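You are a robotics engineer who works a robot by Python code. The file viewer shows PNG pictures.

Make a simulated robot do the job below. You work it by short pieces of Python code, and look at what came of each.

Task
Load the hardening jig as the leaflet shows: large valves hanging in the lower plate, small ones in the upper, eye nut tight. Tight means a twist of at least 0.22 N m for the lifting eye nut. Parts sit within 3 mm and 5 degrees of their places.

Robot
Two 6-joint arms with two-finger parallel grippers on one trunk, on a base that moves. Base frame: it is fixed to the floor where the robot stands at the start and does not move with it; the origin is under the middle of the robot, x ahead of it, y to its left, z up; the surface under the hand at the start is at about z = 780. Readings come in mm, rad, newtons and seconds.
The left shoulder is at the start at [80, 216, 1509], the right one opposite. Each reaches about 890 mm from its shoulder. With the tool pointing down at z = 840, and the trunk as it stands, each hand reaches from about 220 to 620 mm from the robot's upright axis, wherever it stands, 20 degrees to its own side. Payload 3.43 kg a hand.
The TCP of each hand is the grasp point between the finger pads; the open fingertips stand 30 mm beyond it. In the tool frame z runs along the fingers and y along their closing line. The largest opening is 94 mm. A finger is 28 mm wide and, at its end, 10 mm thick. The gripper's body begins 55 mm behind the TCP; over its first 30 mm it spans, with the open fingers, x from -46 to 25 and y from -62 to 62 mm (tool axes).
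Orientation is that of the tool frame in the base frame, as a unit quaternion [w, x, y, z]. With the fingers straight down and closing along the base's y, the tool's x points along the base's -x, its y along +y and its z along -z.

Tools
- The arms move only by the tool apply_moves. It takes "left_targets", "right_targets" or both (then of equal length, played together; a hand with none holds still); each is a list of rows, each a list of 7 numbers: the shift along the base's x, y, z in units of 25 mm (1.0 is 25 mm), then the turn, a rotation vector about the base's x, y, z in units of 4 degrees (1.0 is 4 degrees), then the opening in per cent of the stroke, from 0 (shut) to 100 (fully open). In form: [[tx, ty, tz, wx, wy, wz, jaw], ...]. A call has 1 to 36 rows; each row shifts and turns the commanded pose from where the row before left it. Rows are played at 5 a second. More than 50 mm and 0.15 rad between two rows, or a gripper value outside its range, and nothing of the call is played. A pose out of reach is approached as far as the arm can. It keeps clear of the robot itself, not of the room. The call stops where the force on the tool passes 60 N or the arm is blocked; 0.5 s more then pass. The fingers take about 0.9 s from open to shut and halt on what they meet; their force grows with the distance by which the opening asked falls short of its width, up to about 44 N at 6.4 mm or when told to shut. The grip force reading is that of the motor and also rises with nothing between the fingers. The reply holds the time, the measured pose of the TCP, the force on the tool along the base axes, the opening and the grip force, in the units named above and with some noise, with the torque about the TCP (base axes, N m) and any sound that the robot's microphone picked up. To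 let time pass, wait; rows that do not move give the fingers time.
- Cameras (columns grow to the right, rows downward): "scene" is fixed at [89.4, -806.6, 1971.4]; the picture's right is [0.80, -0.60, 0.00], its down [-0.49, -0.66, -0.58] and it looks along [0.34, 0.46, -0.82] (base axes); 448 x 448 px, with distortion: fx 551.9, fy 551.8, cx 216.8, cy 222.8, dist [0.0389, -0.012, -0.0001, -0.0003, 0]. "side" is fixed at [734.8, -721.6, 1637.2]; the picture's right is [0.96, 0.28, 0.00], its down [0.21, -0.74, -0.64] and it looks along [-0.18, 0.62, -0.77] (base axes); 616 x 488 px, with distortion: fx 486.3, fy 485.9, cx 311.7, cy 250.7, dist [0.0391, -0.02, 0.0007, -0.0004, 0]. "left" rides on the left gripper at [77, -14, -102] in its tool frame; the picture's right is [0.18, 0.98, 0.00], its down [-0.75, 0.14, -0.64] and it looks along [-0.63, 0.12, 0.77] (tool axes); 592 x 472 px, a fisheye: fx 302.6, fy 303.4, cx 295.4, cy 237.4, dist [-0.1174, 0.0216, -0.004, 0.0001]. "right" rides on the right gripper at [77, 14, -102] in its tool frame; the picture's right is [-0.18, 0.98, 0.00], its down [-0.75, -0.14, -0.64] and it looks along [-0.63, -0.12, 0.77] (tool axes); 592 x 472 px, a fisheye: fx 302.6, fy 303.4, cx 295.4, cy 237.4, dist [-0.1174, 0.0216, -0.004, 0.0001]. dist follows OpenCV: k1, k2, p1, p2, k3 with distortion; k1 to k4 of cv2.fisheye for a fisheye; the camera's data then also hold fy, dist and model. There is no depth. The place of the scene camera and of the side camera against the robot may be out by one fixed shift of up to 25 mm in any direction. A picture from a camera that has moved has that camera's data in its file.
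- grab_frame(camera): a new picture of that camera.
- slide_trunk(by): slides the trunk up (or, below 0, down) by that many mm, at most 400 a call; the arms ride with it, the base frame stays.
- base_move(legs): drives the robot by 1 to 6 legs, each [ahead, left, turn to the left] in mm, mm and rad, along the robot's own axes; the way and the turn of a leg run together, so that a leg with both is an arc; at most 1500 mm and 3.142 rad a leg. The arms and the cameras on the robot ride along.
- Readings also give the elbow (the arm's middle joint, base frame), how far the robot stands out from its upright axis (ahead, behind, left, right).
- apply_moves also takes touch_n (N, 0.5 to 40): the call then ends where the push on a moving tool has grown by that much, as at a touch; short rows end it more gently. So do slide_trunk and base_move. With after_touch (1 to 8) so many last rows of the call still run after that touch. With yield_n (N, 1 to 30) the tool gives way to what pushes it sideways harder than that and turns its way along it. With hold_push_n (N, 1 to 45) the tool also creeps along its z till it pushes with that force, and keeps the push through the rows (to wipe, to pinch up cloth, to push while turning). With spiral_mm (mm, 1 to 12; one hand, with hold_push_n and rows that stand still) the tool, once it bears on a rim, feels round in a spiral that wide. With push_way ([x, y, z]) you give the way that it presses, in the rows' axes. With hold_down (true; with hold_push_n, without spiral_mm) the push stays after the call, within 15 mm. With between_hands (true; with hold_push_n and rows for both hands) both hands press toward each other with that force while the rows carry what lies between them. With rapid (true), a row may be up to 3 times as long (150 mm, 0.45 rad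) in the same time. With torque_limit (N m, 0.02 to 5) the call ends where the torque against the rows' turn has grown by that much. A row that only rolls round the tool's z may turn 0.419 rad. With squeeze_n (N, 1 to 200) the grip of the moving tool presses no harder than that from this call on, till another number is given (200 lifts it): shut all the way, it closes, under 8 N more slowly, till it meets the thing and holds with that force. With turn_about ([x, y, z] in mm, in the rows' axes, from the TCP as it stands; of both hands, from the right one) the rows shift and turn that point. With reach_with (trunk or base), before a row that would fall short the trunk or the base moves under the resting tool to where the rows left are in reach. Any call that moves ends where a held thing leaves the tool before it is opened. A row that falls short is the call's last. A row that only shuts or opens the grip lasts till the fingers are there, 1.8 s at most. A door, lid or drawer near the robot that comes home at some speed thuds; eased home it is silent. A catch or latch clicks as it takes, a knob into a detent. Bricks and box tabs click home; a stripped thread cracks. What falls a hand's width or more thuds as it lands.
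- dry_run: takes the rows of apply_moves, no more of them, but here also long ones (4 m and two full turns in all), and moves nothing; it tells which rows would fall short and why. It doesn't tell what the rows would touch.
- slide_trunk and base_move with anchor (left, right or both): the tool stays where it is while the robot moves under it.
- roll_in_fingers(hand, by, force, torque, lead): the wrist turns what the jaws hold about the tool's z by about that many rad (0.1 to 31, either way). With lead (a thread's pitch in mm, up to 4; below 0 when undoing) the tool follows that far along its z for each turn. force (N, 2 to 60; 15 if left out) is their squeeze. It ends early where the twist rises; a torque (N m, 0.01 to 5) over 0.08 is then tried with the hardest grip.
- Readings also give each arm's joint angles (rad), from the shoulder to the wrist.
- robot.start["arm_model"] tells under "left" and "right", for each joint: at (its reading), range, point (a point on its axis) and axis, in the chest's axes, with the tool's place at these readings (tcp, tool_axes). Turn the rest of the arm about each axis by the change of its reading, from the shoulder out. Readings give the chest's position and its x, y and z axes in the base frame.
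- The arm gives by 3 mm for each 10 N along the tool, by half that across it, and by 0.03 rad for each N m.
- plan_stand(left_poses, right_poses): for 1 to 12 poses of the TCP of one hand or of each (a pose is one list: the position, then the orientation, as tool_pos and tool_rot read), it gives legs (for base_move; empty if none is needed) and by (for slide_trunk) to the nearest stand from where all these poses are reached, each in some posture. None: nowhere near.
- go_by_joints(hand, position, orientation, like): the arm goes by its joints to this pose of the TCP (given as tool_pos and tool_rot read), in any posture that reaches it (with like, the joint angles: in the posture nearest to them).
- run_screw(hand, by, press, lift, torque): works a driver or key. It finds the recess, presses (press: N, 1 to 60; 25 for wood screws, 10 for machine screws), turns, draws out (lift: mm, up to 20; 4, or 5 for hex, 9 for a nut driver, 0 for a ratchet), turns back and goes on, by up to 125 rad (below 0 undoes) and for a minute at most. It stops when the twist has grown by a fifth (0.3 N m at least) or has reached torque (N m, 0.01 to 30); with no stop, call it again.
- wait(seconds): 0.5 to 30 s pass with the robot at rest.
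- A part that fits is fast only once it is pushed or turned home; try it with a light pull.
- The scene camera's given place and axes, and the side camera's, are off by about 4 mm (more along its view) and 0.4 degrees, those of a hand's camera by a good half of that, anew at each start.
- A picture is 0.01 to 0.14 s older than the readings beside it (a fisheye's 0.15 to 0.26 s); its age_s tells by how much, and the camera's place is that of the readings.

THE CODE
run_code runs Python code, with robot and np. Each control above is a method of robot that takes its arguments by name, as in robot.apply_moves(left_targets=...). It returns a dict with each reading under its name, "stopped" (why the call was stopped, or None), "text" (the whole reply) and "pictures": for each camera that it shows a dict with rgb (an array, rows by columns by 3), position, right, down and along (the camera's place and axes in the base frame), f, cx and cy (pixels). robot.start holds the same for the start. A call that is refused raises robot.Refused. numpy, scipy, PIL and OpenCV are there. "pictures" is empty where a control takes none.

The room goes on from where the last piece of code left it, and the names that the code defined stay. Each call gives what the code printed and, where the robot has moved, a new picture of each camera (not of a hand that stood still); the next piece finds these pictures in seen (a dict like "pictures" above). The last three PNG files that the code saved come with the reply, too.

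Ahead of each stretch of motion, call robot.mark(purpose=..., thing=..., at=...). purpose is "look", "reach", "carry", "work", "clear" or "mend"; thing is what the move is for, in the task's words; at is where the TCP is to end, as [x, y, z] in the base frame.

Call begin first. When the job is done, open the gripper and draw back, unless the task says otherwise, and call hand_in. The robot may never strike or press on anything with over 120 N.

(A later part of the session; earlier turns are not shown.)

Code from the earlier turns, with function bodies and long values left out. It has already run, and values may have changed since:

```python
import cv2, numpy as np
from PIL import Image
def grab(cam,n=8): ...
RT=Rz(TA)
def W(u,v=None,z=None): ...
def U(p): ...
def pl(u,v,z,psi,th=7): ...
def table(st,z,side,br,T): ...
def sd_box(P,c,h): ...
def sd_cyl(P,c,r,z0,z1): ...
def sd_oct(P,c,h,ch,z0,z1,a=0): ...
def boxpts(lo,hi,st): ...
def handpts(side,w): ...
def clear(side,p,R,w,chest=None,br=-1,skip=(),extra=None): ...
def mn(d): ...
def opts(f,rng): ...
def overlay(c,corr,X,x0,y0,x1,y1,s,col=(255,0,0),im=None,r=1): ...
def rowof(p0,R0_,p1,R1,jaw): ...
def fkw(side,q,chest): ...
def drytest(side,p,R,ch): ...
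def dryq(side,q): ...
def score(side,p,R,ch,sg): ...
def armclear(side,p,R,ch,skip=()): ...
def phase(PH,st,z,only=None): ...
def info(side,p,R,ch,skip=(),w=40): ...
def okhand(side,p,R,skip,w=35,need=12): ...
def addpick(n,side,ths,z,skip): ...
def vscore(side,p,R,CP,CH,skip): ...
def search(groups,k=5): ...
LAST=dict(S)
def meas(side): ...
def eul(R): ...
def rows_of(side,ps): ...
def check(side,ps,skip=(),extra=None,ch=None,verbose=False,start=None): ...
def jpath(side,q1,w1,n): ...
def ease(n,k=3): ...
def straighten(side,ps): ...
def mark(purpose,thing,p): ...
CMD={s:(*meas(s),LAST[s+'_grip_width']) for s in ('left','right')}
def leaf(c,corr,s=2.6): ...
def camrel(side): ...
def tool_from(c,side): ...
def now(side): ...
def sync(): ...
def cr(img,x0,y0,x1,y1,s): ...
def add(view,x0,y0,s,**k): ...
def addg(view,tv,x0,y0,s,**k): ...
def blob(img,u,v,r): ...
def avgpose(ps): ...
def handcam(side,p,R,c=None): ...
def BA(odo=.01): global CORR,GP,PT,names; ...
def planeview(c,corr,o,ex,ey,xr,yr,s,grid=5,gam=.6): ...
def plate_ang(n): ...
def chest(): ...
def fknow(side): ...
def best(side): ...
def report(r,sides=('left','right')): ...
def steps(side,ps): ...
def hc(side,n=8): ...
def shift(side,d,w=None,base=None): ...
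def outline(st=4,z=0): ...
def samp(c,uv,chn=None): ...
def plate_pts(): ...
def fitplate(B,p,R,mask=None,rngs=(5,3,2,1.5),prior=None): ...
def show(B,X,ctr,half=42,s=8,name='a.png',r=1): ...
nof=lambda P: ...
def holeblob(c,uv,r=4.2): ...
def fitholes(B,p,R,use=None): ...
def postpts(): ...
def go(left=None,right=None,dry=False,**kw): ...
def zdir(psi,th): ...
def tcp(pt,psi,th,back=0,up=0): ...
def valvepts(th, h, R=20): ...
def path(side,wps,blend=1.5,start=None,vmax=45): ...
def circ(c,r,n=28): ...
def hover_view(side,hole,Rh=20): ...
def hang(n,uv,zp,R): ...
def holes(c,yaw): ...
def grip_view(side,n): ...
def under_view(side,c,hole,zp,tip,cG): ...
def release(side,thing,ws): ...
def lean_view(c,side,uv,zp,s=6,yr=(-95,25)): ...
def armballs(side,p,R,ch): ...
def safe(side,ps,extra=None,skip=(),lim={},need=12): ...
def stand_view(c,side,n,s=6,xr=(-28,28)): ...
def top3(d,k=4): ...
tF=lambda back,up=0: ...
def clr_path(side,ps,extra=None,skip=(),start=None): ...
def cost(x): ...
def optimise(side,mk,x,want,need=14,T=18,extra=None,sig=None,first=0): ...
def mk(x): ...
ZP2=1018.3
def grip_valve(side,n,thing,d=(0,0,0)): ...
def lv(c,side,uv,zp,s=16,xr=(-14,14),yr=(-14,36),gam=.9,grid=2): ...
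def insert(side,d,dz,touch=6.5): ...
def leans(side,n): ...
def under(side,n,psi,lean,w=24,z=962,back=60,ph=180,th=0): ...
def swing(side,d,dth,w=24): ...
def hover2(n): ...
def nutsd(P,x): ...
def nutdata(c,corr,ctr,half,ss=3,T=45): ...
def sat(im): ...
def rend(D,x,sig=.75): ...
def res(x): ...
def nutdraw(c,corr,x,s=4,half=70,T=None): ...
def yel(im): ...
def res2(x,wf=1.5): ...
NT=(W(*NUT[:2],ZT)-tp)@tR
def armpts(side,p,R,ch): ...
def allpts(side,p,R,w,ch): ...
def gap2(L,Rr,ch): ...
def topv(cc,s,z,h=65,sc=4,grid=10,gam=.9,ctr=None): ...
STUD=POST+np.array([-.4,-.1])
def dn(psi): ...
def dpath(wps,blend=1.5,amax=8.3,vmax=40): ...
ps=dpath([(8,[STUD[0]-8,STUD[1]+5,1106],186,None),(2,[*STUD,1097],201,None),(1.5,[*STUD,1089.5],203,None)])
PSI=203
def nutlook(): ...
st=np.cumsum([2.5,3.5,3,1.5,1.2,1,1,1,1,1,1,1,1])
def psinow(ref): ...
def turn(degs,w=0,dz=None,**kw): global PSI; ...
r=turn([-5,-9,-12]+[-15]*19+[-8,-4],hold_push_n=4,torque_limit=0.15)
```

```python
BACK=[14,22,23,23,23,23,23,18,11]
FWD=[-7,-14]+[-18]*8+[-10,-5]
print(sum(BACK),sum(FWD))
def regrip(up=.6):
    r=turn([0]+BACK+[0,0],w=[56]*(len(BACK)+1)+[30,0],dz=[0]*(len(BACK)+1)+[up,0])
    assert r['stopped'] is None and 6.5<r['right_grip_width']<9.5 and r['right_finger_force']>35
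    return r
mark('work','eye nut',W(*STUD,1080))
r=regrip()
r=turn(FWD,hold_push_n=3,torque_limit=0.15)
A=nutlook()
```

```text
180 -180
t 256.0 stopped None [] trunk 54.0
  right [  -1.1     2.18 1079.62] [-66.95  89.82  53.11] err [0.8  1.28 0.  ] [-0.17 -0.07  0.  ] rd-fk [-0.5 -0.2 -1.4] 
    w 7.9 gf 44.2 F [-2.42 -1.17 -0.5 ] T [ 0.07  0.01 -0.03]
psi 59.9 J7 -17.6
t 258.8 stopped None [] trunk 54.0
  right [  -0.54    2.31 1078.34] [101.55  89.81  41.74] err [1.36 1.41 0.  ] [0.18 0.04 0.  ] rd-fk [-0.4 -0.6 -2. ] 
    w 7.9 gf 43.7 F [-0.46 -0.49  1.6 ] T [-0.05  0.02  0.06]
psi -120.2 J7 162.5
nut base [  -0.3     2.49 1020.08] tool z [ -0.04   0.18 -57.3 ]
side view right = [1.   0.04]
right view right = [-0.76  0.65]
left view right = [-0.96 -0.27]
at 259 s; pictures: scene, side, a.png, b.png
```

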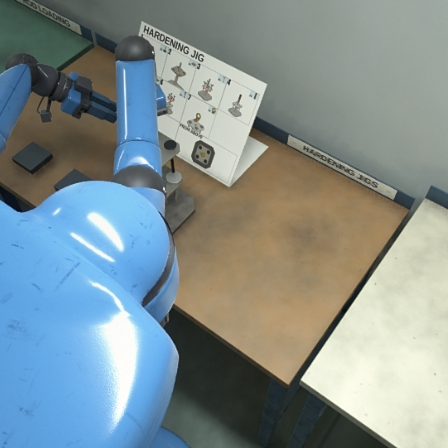

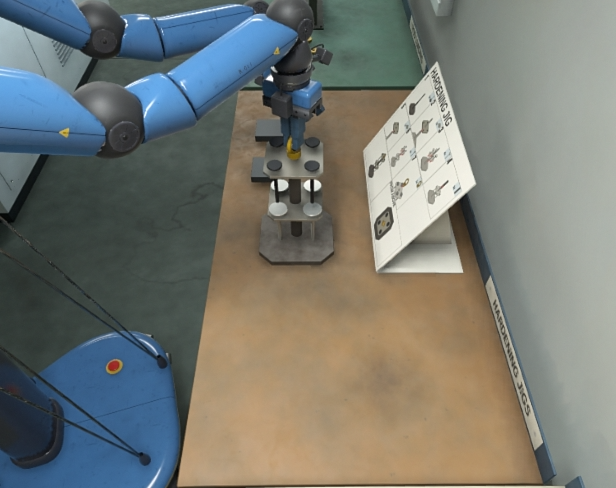

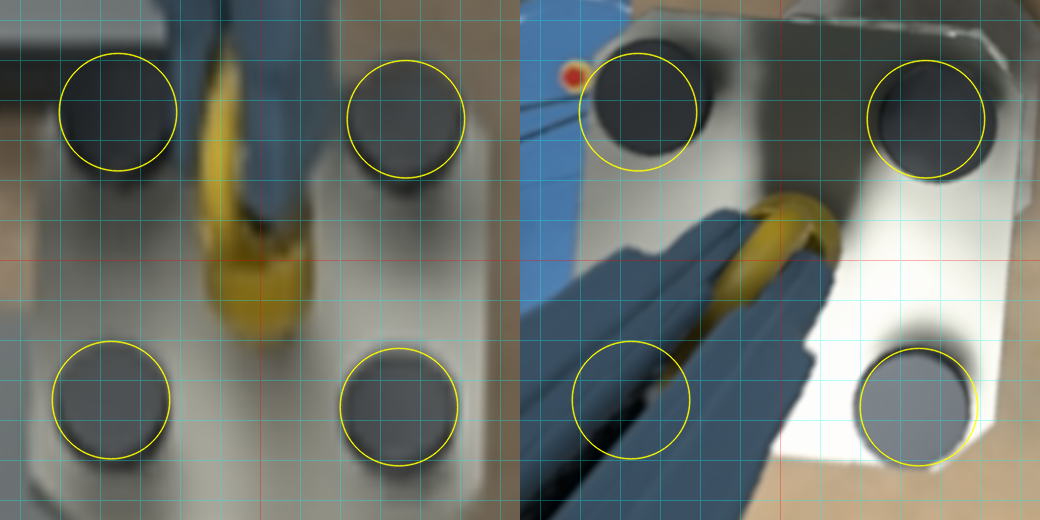

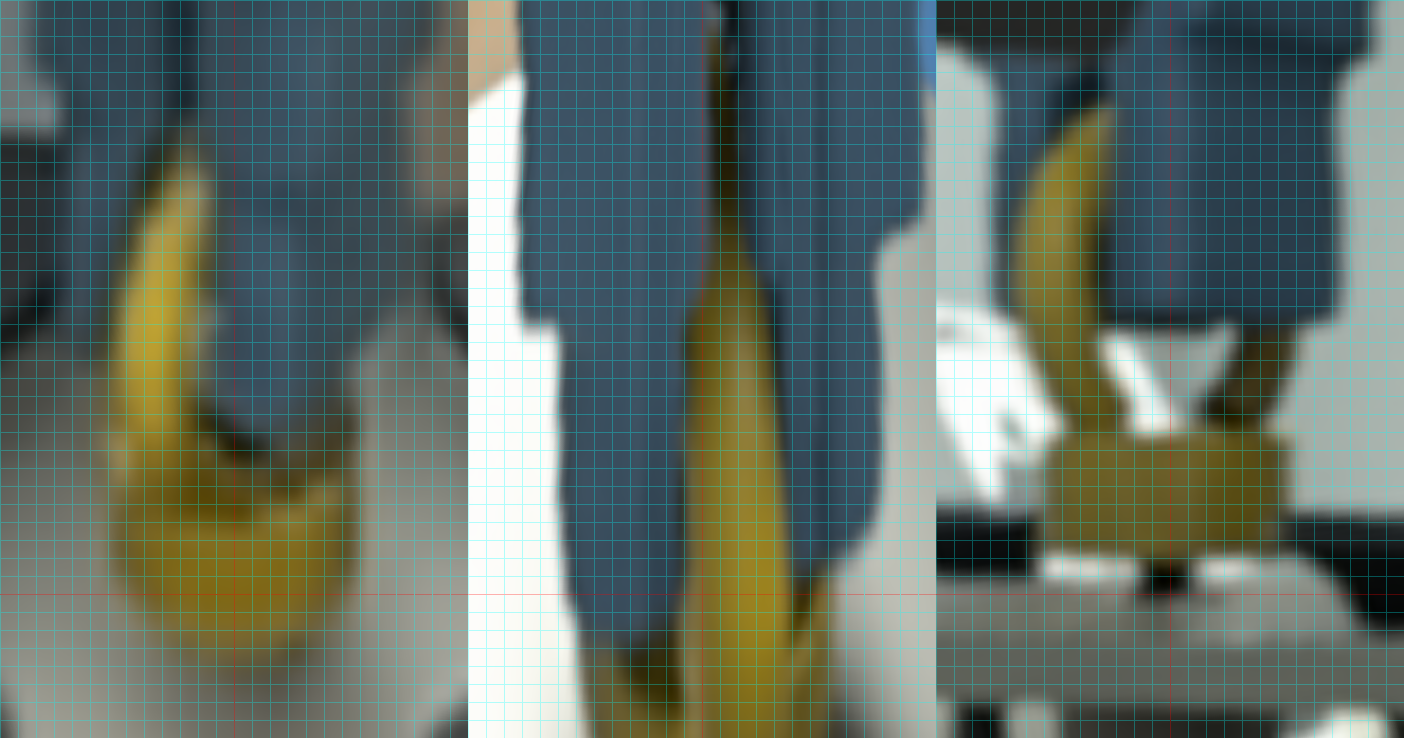

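```python
ims=[]
for i in range(3):
    r=regrip(2.6 if i==0 else 1.6)
    r=turn(FWD,hold_push_n=3,torque_limit=0.15)
    cl=hc('left',8); ims.append(lv(cl,'left',STUD,ZP2,s=9,xr=(-26,26),yr=(-10,50)))
    if r['stopped'] is not None: break
A=nutlook(); Image.fromarray(np.hstack(ims)).save('b.png')
```

```text
t 262.4 stopped None [] trunk 54.0
  right [  -2.07    2.18 1079.2 ] [-41.83  89.48  78.19] err [-0.17  1.28  0.  ] [-0.35 -0.39  0.  ] rd-fk [-1.  -0.6 -1.1] 
    w 7.9 gf 43.6 F [ 0.52 -1.09  0.5 ] T [-0.    0.03 -0.02]
psi 60.0 J7 -17.6
t 265.2 stopped None [] trunk 54.0
  right [  -1.12    2.06 1078.73] [143.63  89.72  83.63] err [0.78 1.16 0.  ] [0.16 0.22 0.  ] rd-fk [ 0.1 -0.7 -0. ] 
    w 7.9 gf 43.2 F [-1.26 -1.09  2.4 ] T [-0.01  0.07  0.05]
psi -120.0 J7 162.3
left view right = [-0.96 -0.27]
t 268.8 stopped None [] trunk 54.0
  right [  -0.64    2.58 1079.24] [ 14.74  89.82 134.76] err [1.26 1.68 0.  ] [ 0.05 -0.17 -0.  ] rd-fk [ 0.3  0.  -1. ] 
    w 7.9 gf 44.0 F [ 0.4  -0.43  0.4 ] T [-0.03  0.03  0.02]
psi 60.0 J7 -17.6
t 271.6 stopped None [] trunk 54.0
  right [  -0.92    1.91 1077.92] [179.08  89.8  119.17] err [0.98 1.01 0.  ] [ 0.   0.2 -0. ] rd-fk [-0.3 -0.2 -0.4] 
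    w 7.9 gf 43.6 F [-0.05 -1.96  3.  ] T [0.01 0.03 0.06]
psi -120.1 J7 162.4
left view right = [-0.96 -0.27]
t 275.2 stopped None [] trunk 54.0
  right [  -0.92    3.24 1080.1 ] [-32.16  89.68  87.97] err [0.98 2.34 0.  ] [-0.17 -0.27  0.  ] rd-fk [-0.3 -0.5 -1.1] 
    w 7.9 gf 43.8 F [3.42 0.67 0.9 ] T [-0.05  0.06 -0.02]
psi 59.9 J7 -17.4
t 278.0 stopped None [] trunk 54.0
  right [  -1.8     1.72 1078.68] [138.13  89.74  78.12] err [ 0.1   0.82 -0.  ] [0.17 0.19 0.  ] rd-fk [-1.  -0.1 -0.9] 
    w 7.9 gf 43.6 F [-0.18 -4.53  2.1 ] T [ 0.04 -0.    0.04]
psi -120.0 J7 162.3
left view right = [-0.96 -0.27]
nut base [  -1.72    1.9  1020.43] tool z [ -0.19   0.17 -57.3 ]
side view right = [1.   0.04]
right view right = [-0.77  0.64]
left view right = [-0.96 -0.27]
at 278 s; pictures: scene, side, a.png, b.png
```

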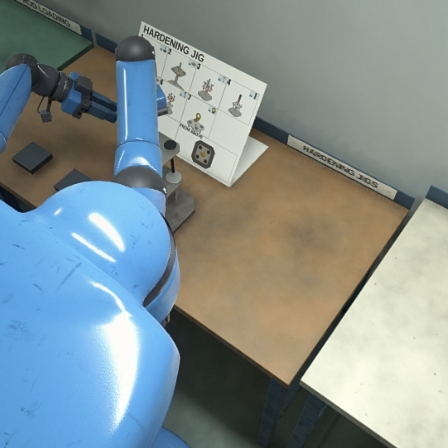

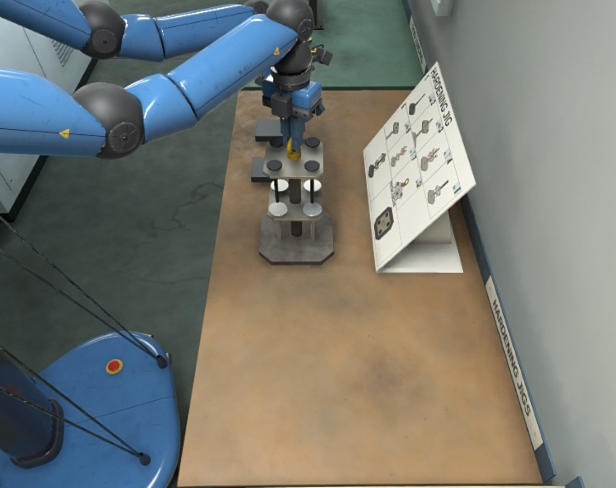

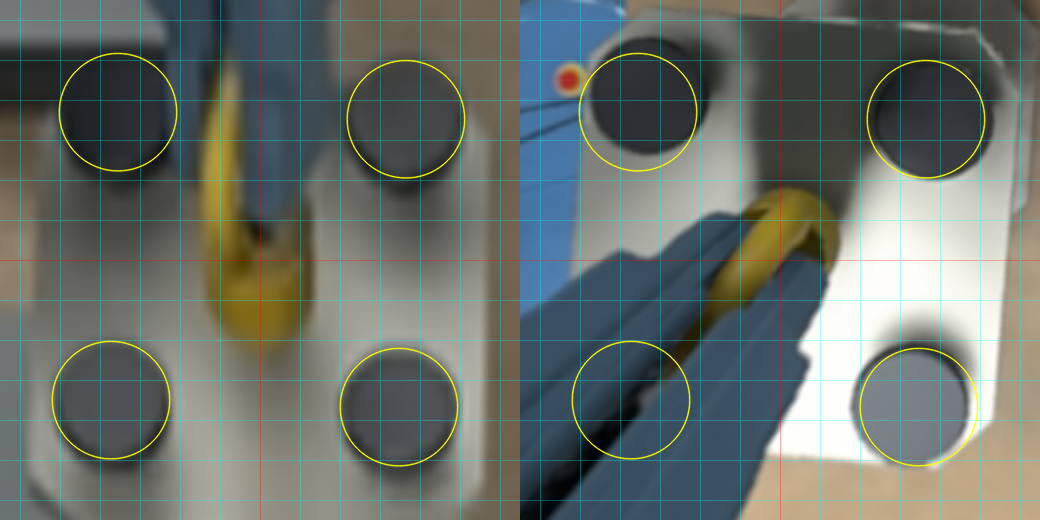

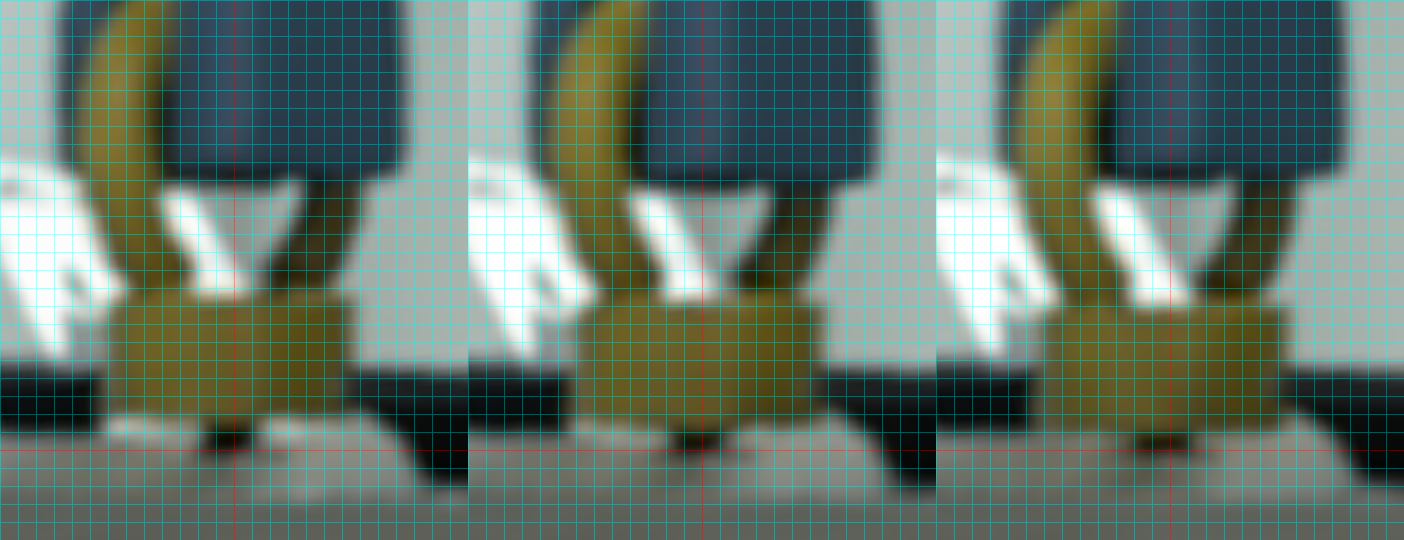

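```python
def turn(degs,w=0,dz=None,**kw):
    global PSI
    ws=[w]*len(degs) if np.isscalar(w) else w; dz=[0]*len(degs) if dz is None else dz
    dz=[np.array([0,0,z],float) if np.isscalar(z) else RT@np.array(z,float) for z in dz]
    rows=[[*map(float,z/25),0,0,float(d)/4,min(100,x/.94)] for d,x,z in zip(degs,ws,dz)]
    t=robot.dry_run(right_targets=rows)['text']
    if not t.startswith('every row'): raise RuntimeError(t)
    r=robot.apply_moves(right_targets=rows,**kw); LAST.update({k:v for k,v in r.items() if k!='pictures'})
    PSI=psinow(PSI); p=best('right')[0]; CMD['right']=(np.r_[CMD['right'][0][:2],p[2]],dn(PSI),ws[-1]); report(r,['right'])
    print('psi',round(PSI,1),'J7',np.degrees(LAST['right_joint angles'][6]).round(1)); return r
ims=[]
FWD2=[-6,-10]+[-13]*12+[-8]
for i in range(3):
    r=regrip([0,-.6,.9] if i==0 else 1.0)
    r=turn(FWD if i<2 else FWD2,hold_push_n=3,torque_limit=0.15)
    cl=hc('left',8); ims.append(lv(cl,'left',STUD,ZP2,s=9,xr=(-26,26),yr=(-10,50)))
    if r['stopped'] is not None or np.linalg.norm(r['right_force'][:2])>6: break
A=nutlook(); Image.fromarray(np.hstack(ims)).save('b.png')
```

```text
t 282.6 stopped None [] trunk 54.0
  right [  -1.43    2.39 1079.15] [  8.11  89.84 128.04] err [ 0.47  1.49 -0.  ] [ 0.02 -0.16 -0.  ] rd-fk [-1.3 -0.5  0.1] 
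    w 7.9 gf 43.8 F [0.55 0.46 0.2 ] T [-0.01 -0.02  0.02]
psi 60.1 J7 -17.7
t 285.5 stopped None [] trunk 54.0
  right [  -1.09    1.39 1077.57] [170.01  89.88 110.49] err [ 0.81  0.49 -0.  ] [ 0.02  0.12 -0.  ] rd-fk [-0.6 -1.2 -1.1] 
    w 7.9 gf 43.9 F [-0.96 -0.45  2.8 ] T [ 0.02 -0.01  0.  ]
psi -120.5 J7 162.8
left view right = [-0.96 -0.27]
t 289.6 stopped None [] trunk 54.0
  right [  -1.14    2.5  1078.53] [-46.95  89.8   72.86] err [ 0.76  1.6  -0.  ] [-0.15 -0.14  0.  ] rd-fk [-0.8  0.2 -0.4] 
    w 7.9 gf 44.1 F [-1.69  0.29 -0.3 ] T [ 0.06 -0.06  0.04]
psi 60.2 J7 -17.9
t 292.5 stopped None [] trunk 54.0
  right [  -1.06    2.01 1077.01] [131.15  89.79  71.57] err [ 0.84  1.11 -0.  ] [0.16 0.14 0.  ] rd-fk [-0.4 -0.4  0.3] 
    w 7.9 gf 43.8 F [-0.29  0.08  2.4 ] T [-0.03  0.06 -0.05]
psi -120.4 J7 162.7
left view right = [-0.96 -0.27]
t 297.5 stopped None [] trunk 54.0
  right [  -0.52    3.33 1076.55] [-42.61  89.56  77.62] err [ 1.38  2.43 -0.  ] [-0.3  -0.33  0.  ] rd-fk [0.1 0.3 0.1] 
    w 7.9 gf 43.7 F [-1.41  0.52 -0.2 ] T [0.03 0.04 0.02]
psi 59.8 J7 -17.4
t 301.0 stopped None [] trunk 54.0
  right [  -1.23    1.25 1075.62] [139.46  89.59  79.56] err [0.67 0.35 0.  ] [0.27 0.31 0.  ] rd-fk [-1.5 -1.5  0.8] 
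    w 7.9 gf 43.7 F [-3.88 -4.7   3.2 ] T [ 0.06 -0.04  0.04]
psi -120.1 J7 162.3
left view right = [-0.96 -0.27]
nut base [  -1.27    1.52 1017.37] tool z [ -0.31   0.27 -57.3 ]
side view right = [1.   0.04]
right view right = [-0.76  0.65]
left view right = [-0.96 -0.27]
at 301 s; pictures: scene, right, side, a.png, b.png
```

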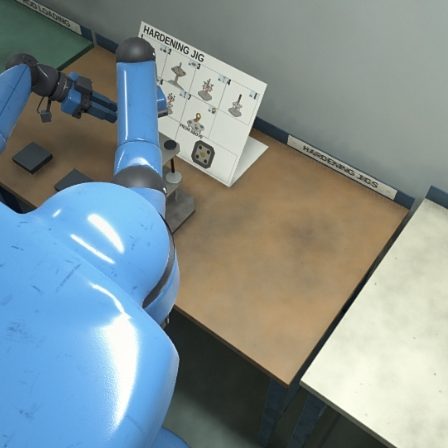

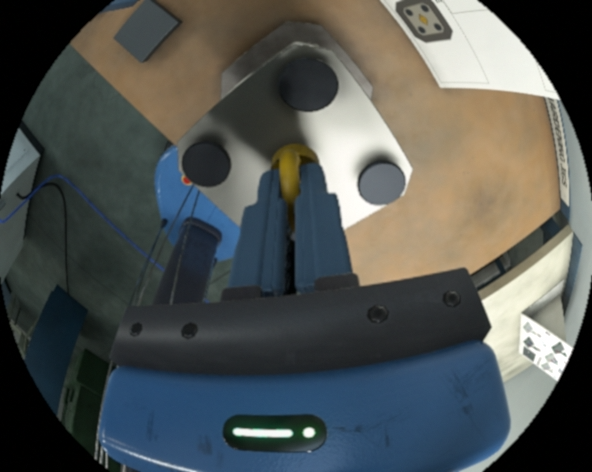

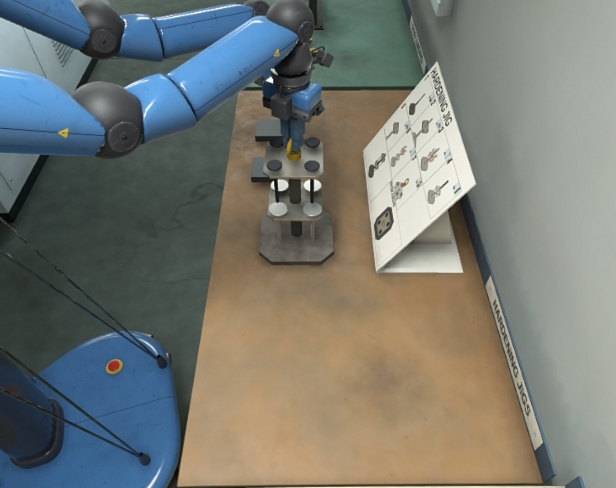

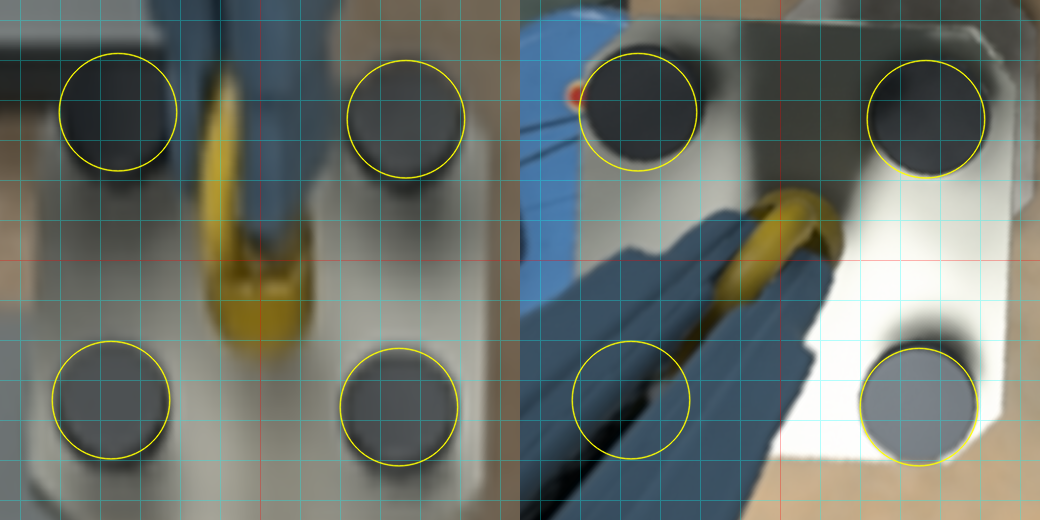

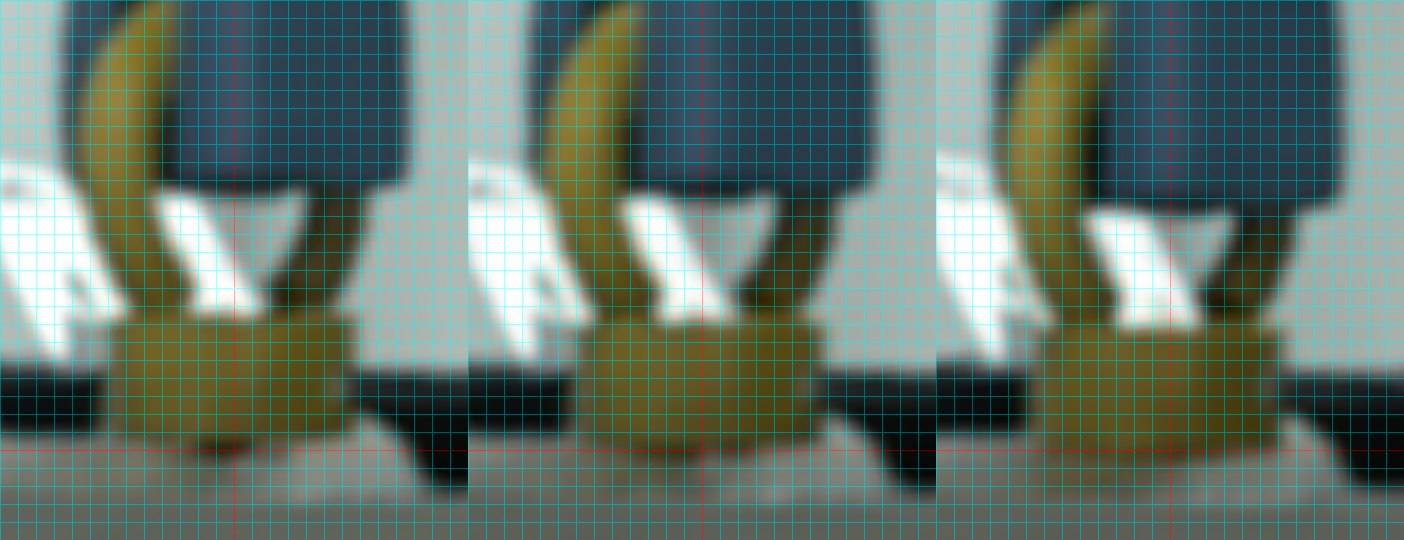

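```python
r=regrip([-.3,-.3,1.5])
r=turn([-4]*36,hold_push_n=3,torque_limit=0.13)
print([l for l in r['text'].split('\n') if 'right' in l])
A=nutlook()
```

```text
t 306.5 stopped None [] trunk 54.0
  right [  -1.74    2.03 1076.22] [ -9.68  89.73 110.55] err [0.16 1.13 0.  ] [-0.04 -0.26 -0.  ] rd-fk [-0.5  0.6  0.4] 
    w 7.9 gf 44.1 F [ 1.68 -1.74  1.7 ] T [-0.05  0.09 -0.01]
psi 59.8 J7 -17.4
t 314.1 stopped None [] trunk 54.0
  right [  -1.67    2.6  1075.99] [-138.5    89.81  125.41] err [0.23 1.7  0.  ] [-0.13  0.14 -0.  ] rd-fk [-0.5  0.  -1.1] 
    w 7.9 gf 43.5 F [1.24 1.41 0.9 ] T [0.06 0.01 0.07]
psi -83.9 J7 126.3
['right_tool_pos: [506.5, -2.4, 1075.3]', 'right_tool_rot: [0.0, 0.557, 0.831, -0.002]', 'right_force: [0.8, 1.7, 0.9]', 'right_torque: [0.05, 0.03, 0.07]', 'right_grip_width: 7.9', 'right_finger_force: 43.5', 'right_joint angles: [-0.44, 0.883, 0.0, 0.892, 0.0, -1.778, 2.204]', 'right_elbow: [340.4, -273.7, 1252.2]', "right joints allow a turn about the tool's z of: [0.698, -5.061]"]
nut base [  -1.6     2.64 1017.74] tool z [ -0.14  -0.13 -57.3 ]
side view right = [1.   0.04]
right view right = [-1.    0.07]
left view right = [-0.96 -0.26]
at 314 s; pictures: scene, right, side, a.png, b.png
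```

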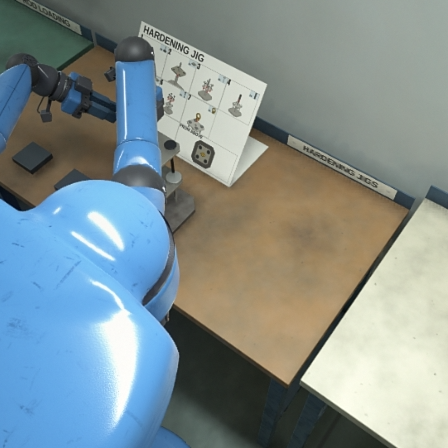

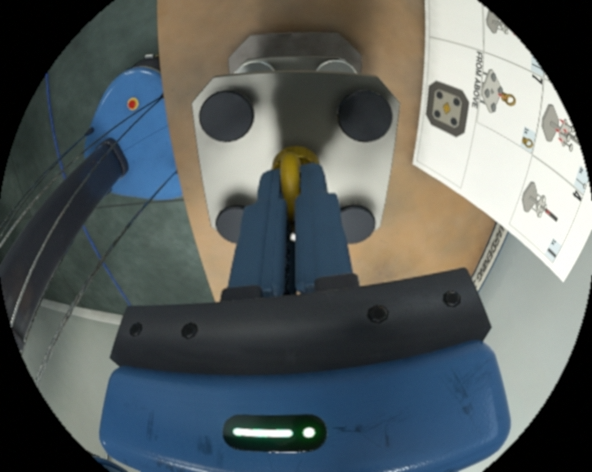

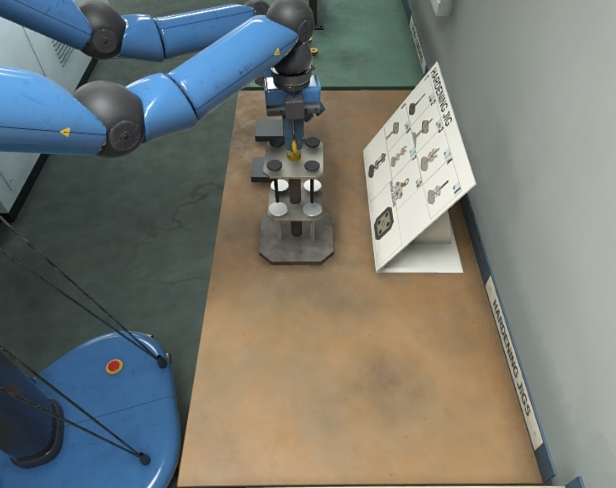

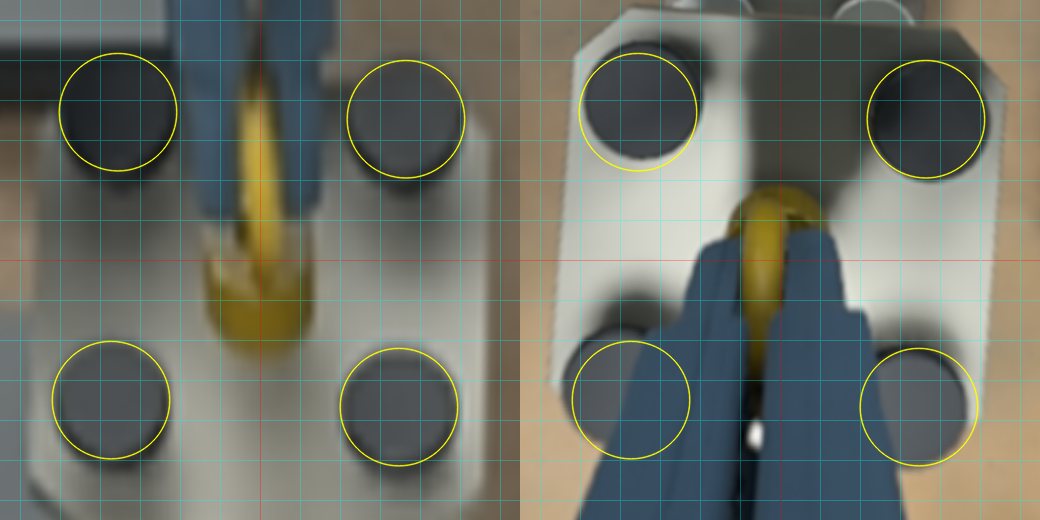

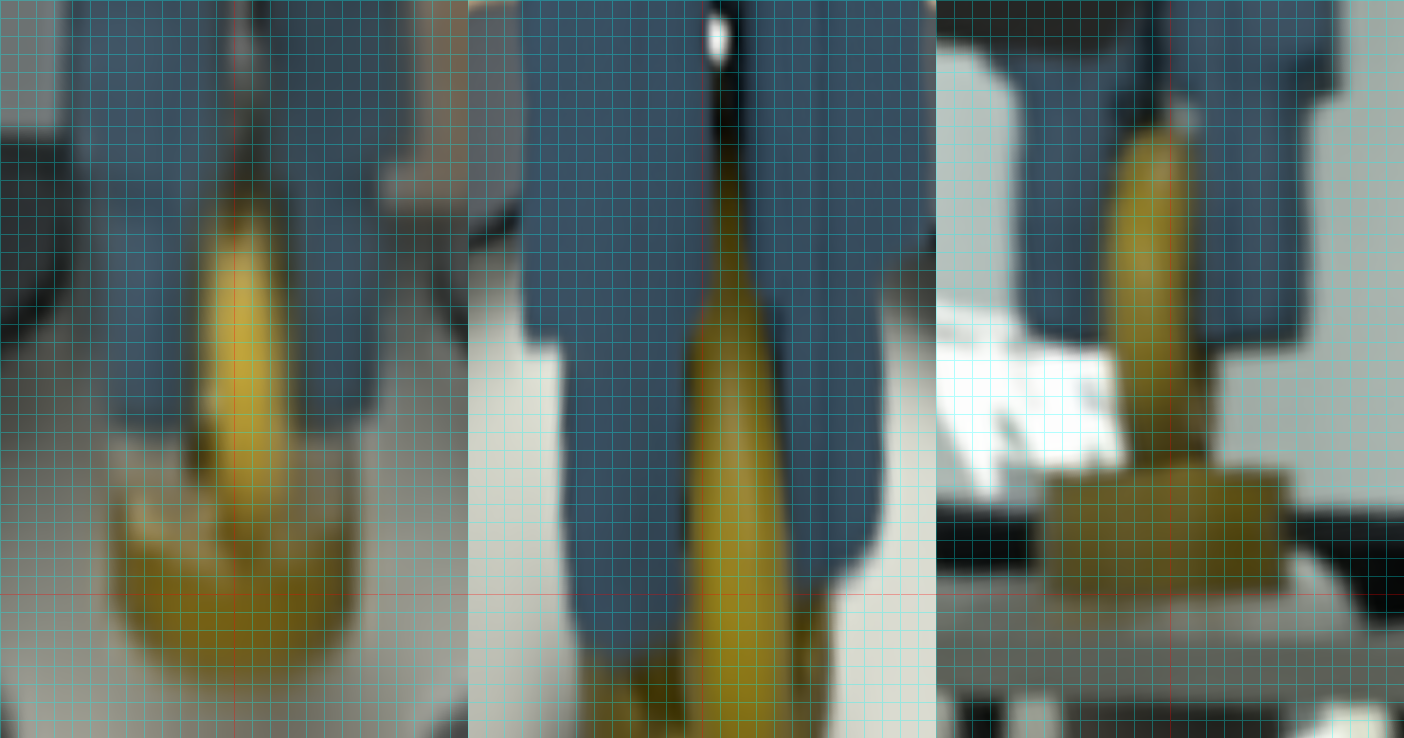

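```python
r=turn([-4]*10,hold_push_n=3,torque_limit=0.13)
g_=robot.grab_frame(camera='side'); print([k for k in g_.keys()], g_.get('text','')[:300])
d_=robot.dry_run(right_targets=[[0,0,0,0,0,0,0]]); print([k for k in d_.keys()])
```

```text
t 316.5 stopped None [] trunk 54.0
  right [  -1.27    1.85 1075.63] [-171.91   89.78  132.29] err [0.63 0.95 0.  ] [-0.03  0.21 -0.  ] rd-fk [-1.6 -0.9 -1.1] 
    w 7.9 gf 44.8 F [2.87 0.2  2.8 ] T [0. 0. 0.]
psi -124.2 J7 166.5
['stopped', 'text', 'taken', 'pictures'] taken
['stopped', 'text', 'every row is in reach', 'pictures']
at 317 s; pictures: scene, right, side
```

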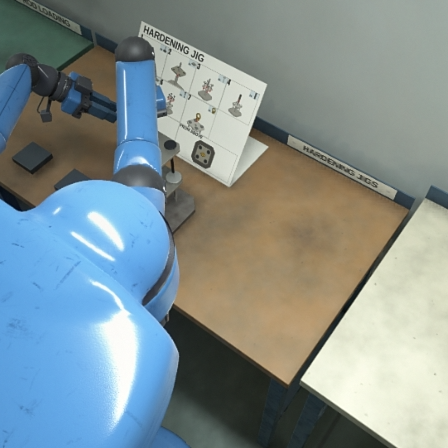

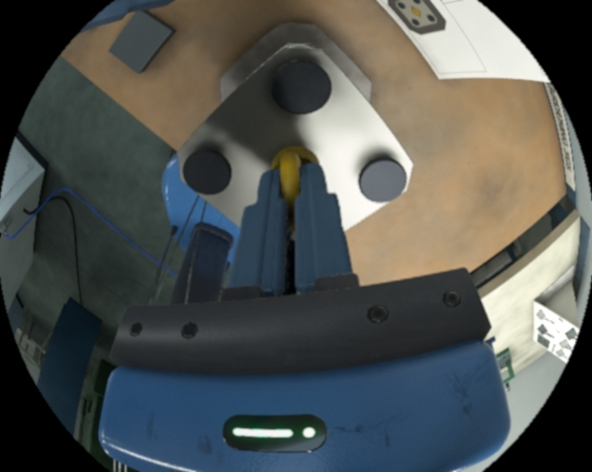

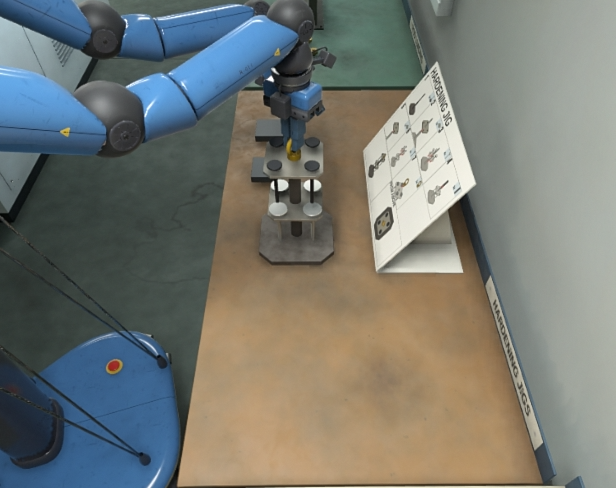

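```python
r=regrip([.25,0,1.0])
r=turn([-4]*36,hold_push_n=3,torque_limit=0.13)
print([l for l in r['text'].split('\n') if 'right' in l])
A=nutlook()
```

```text
t 320.9 stopped None [] trunk 54.0
  right [  -1.52    2.79 1076.48] [-69.74  89.77  54.14] err [0.38 1.89 0.  ] [-0.21 -0.08  0.  ] rd-fk [ 0.3 -1.  -1.4] 
    w 7.9 gf 43.4 F [1.77 1.77 1.5 ] T [0.04 0.01 0.04]
psi 56.1 J7 -13.7
t 323.7 stopped stopped in row 12 (right hand): the torque grew by the amount asked; the commanded pose is now the measured one ['stopped in row 12 (right hand): the torque grew by the amount asked; the commanded pose is now the measured one'] trunk 54.0
  right [  -0.9     2.53 1076.18] [-100.45   89.75   64.98] err [ 1.    1.63 -0.  ] [-0.25  0.05  0.  ] rd-fk [-0.1 -0.2  0. ] 
    w 7.9 gf 44.5 F [-0.25 -0.86  1.  ] T [-0.03 -0.02 -0.16]
psi 14.6 J7 27.8
['right_tool_pos: [508.0, -1.7, 1076.6]', 'right_tool_rot: [0.0, -0.266, 0.964, -0.002]', 'right_force: [0.0, -0.9, 1.0]', 'right_torque: [-0.02, -0.03, -0.16]', 'right_grip_width: 7.9', 'right_finger_force: 44.5', 'right_joint angles: [-0.44, 0.887, 0.0, 0.883, -0.002, -1.775, 0.485]', 'right_elbow: [342.0, -272.9, 1257.1]', "right joints allow a turn about the tool's z of: [2.443, -3.491]", 'stopped in row 12 (right hand): the torque grew by the amount asked; the commanded pose is now the measured one']
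nut base [  -1.14    2.47 1017.92] tool z [ -0.05  -0.25 -57.3 ]
side view right = [1.   0.04]
right view right = [ 0.06 -1.  ]
left view right = [-0.96 -0.27]
at 324 s; pictures: scene, right, side, a.png, b.png
```

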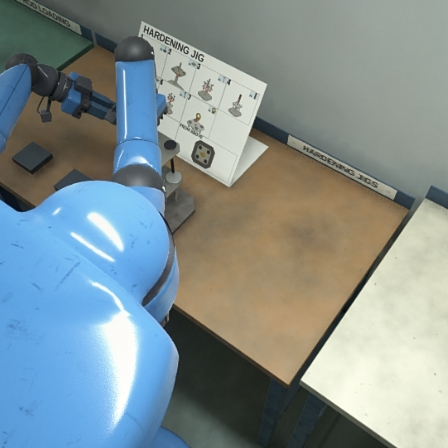

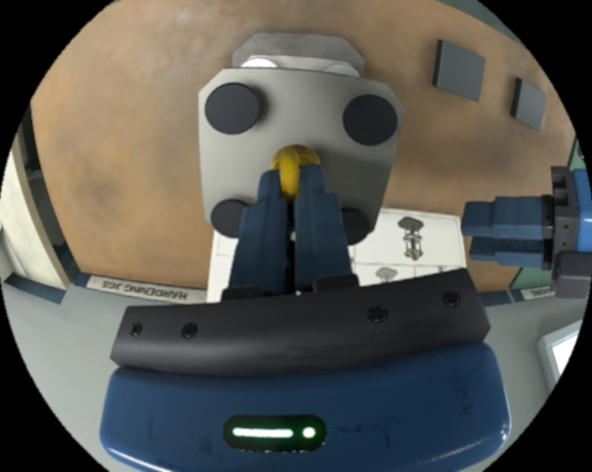

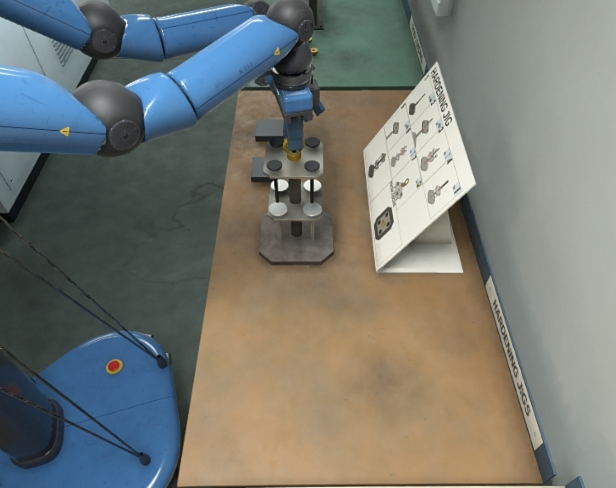

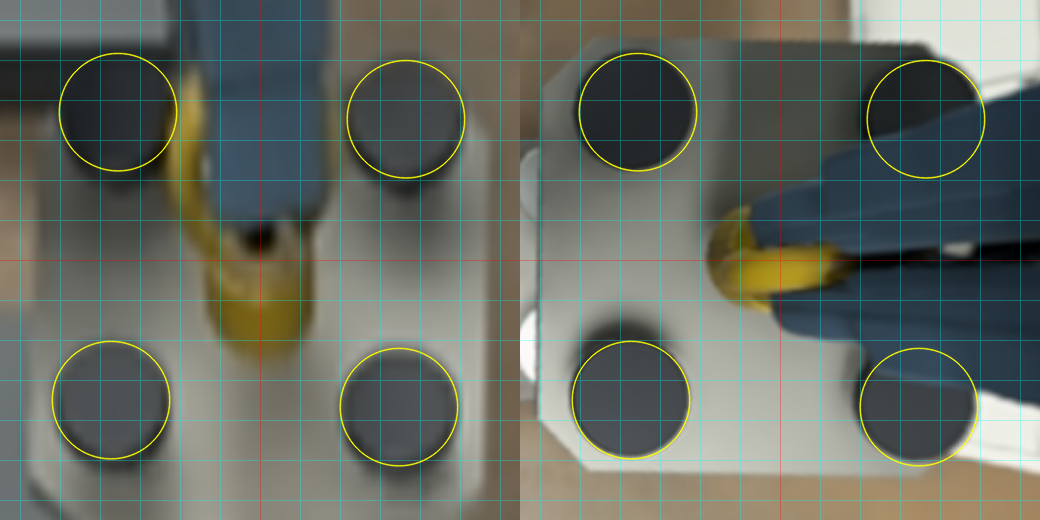

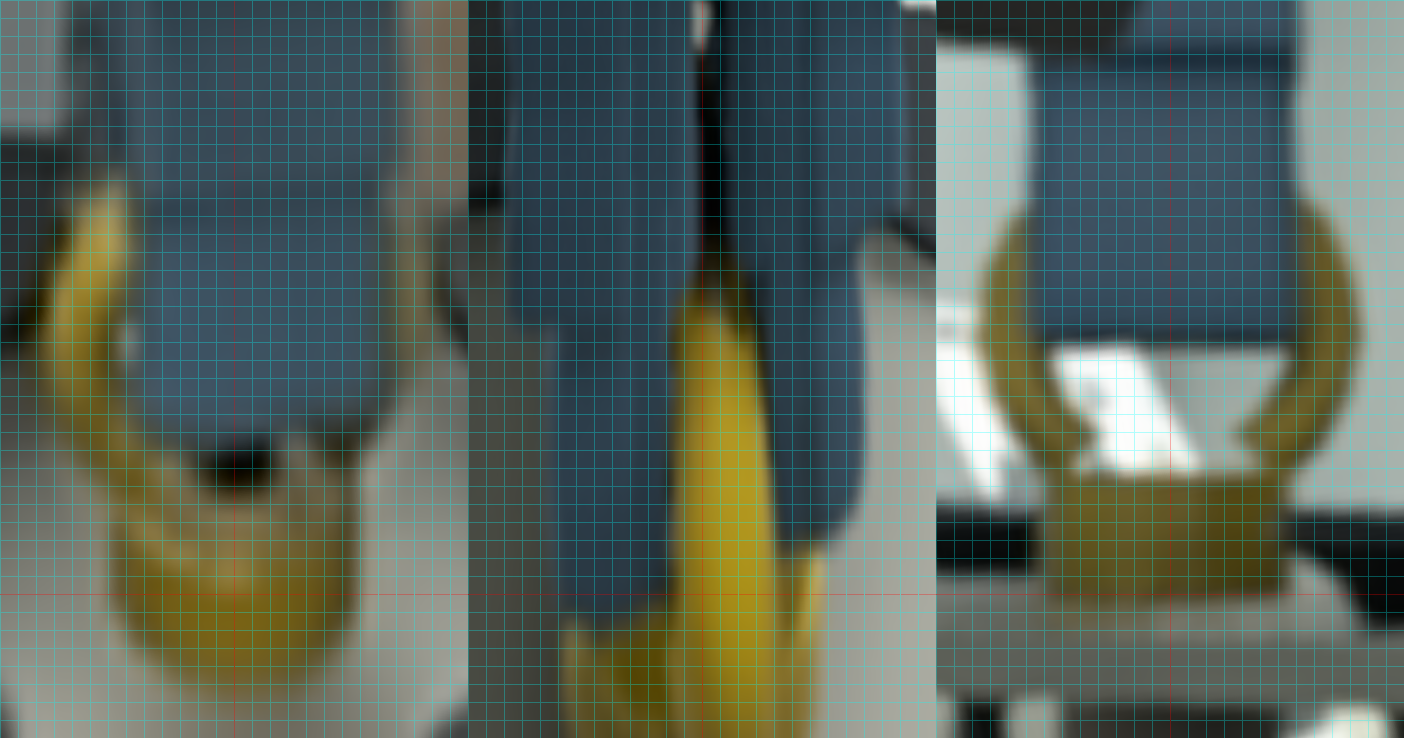

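```python
mark('work','eye nut',CMD['right'][0])
TQ=[(PSI,LAST['right_torque'][2])]
r=turn([-.5]*4,torque_limit=0.55); TQ.append((PSI,r['right_torque'][2]))
print(TQ)
```

```text
t 324.7 stopped None [] trunk 54.0
  right [  -0.42    2.57 1076.66] [-88.44  89.81  78.38] err [ 1.48  1.67 -0.  ] [-0.19 -0.01  0.  ] rd-fk [ 0.4 -0.6 -1.5] 
    w 7.9 gf 44.1 F [-0.41 -2.48  0.2 ] T [-0.1   0.01  0.19]
psi 13.2 J7 29.2
[(np.float64(14.56866058691027), -0.16), (np.float64(13.177573542982756), 0.19)]
at 325 s; pictures: scene, side
```

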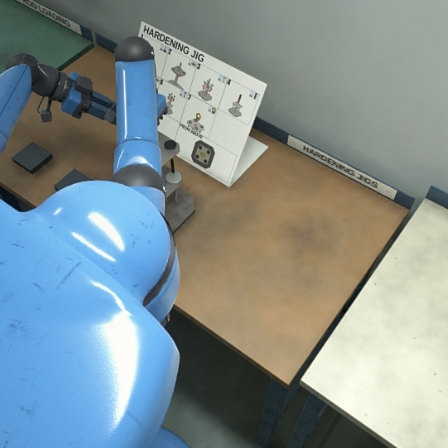

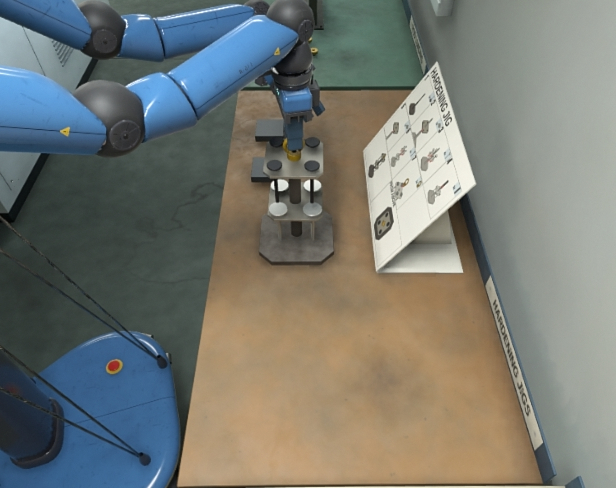

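```python
for i in range(8):
    r=turn([-.6]*(2 if i==0 else 4),torque_limit=0.3); TQ.append((PSI,r['right_torque'][2]))
    if r['stopped'] is not None or TQ[-1][1]>=.32: break
print(np.array(TQ))
```

```text
t 325.5 stopped None [] trunk 54.0
  right [  -0.79    2.66 1076.73] [-99.09  89.81  68.96] err [ 1.11  1.76 -0.  ] [-0.18  0.03  0.  ] rd-fk [ 0.  -0.1 -0.8] 
    w 7.9 gf 44.3 F [2.72 0.77 0.5 ] T [0.03 0.03 0.17]
psi 11.9 J7 30.4
t 326.7 stopped None [] trunk 54.0
  right [  -0.83    2.37 1075.88] [-107.31   89.72   63.04] err [1.07 1.47 0.01] [-0.27  0.08  0.  ] rd-fk [ 0.  -0.6 -0.6] 
    w 7.9 gf 44.2 F [ 0.31 -2.49  1.8 ] T [0.02 0.02 0.24]
psi 9.6 J7 32.8
t 327.8 stopped None [] trunk 54.0
  right [  -1.01    2.61 1076.04] [-111.81   89.72   60.89] err [0.89 1.71 0.01] [-0.26  0.1   0.  ] rd-fk [-0.3 -0.1 -0.3] 
    w 7.9 gf 44.2 F [ 2.01 -1.32 -0.5 ] T [0.   0.   0.23]
psi 7.3 J7 35.1
t 328.8 stopped None [] trunk 54.0
  right [  -0.8     2.54 1076.39] [-103.01   89.72   71.98] err [1.1  1.64 0.01] [-0.27  0.06  0.  ] rd-fk [-0.5 -0.7 -0.8] 
    w 7.9 gf 43.5 F [ 0.67 -2.7   1.2 ] T [-0.03 -0.01  0.32]
psi 5.0 J7 37.3
[[14.57 -0.16]
 [13.18  0.19]
 [11.94  0.17]
 [ 9.64  0.24]
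 [ 7.3   0.23]
 [ 5.02  0.32]]
at 329 s; pictures: scene, right, side
```

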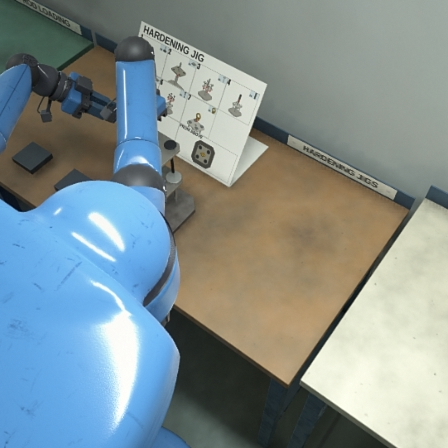

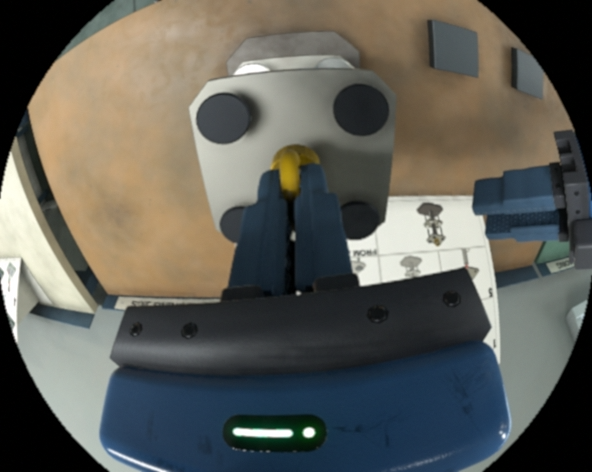

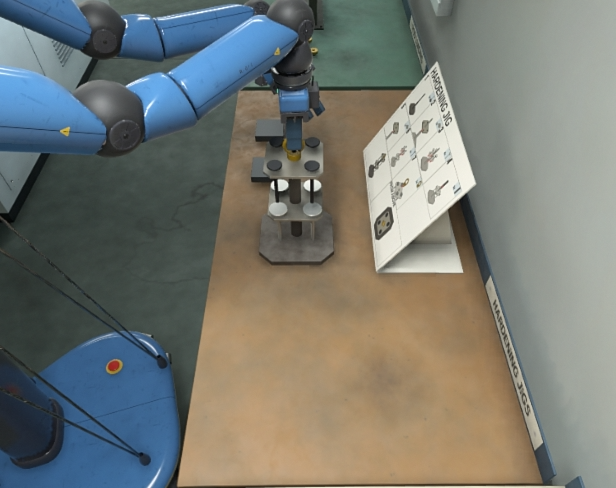

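```python
r=turn([-.7]*6,torque_limit=0.3); TQ.append((PSI,r['right_torque'][2]))
tt_=[r['right_torque'][2]]
for i in range(3):
    r=robot.wait(seconds=.5); tt_.append(r['right_torque'][2])
LAST.update({k:v for k,v in r.items() if k!='pictures'}); print(tt_,np.mean(tt_)); print([l for l in r['text'].split('\n') if 'right' in l or 'sound' in l or 'heard' in l])
A=nutlook()
```

```text
t 330.3 stopped None [] trunk 54.0
  right [  -1.08    2.25 1076.22] [-118.26   89.62   60.96] err [0.82 1.35 0.  ] [-0.33  0.18  0.  ] rd-fk [ 0.1 -0.2  0. ] 
    w 7.9 gf 44.1 F [-0.32 -2.51 -0.1 ] T [-0.13  0.07  0.36]
psi 0.8 J7 41.6
[0.36, 0.3, 0.24, 0.22] 0.27999999999999997
['right_tool_pos: [508.0, -1.8, 1076.6]', 'right_tool_rot: [-0.002, -0.146, 0.989, -0.003]', 'right_force: [1.0, -2.2, -0.1]', 'right_mean force: [1.58, -2.43, -0.16]', 'right_torque: [-0.13, 0.09, 0.22]', 'right_grip_width: 7.9', 'right_finger_force: 44.3', 'right_joint angles: [-0.44, 0.888, 0.0, 0.883, -0.002, -1.777, 0.73]', 'right_elbow: [341.3, -272.2, 1254.3]']
nut base [  -0.94    2.32 1018.47] tool z [ -0.17  -0.3  -57.3 ]
side view right = [1.   0.04]
right view right = [-0.19 -0.98]
left view right = [-0.96 -0.26]
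at 332 s; pictures: scene, right, side, a.png, b.png
```

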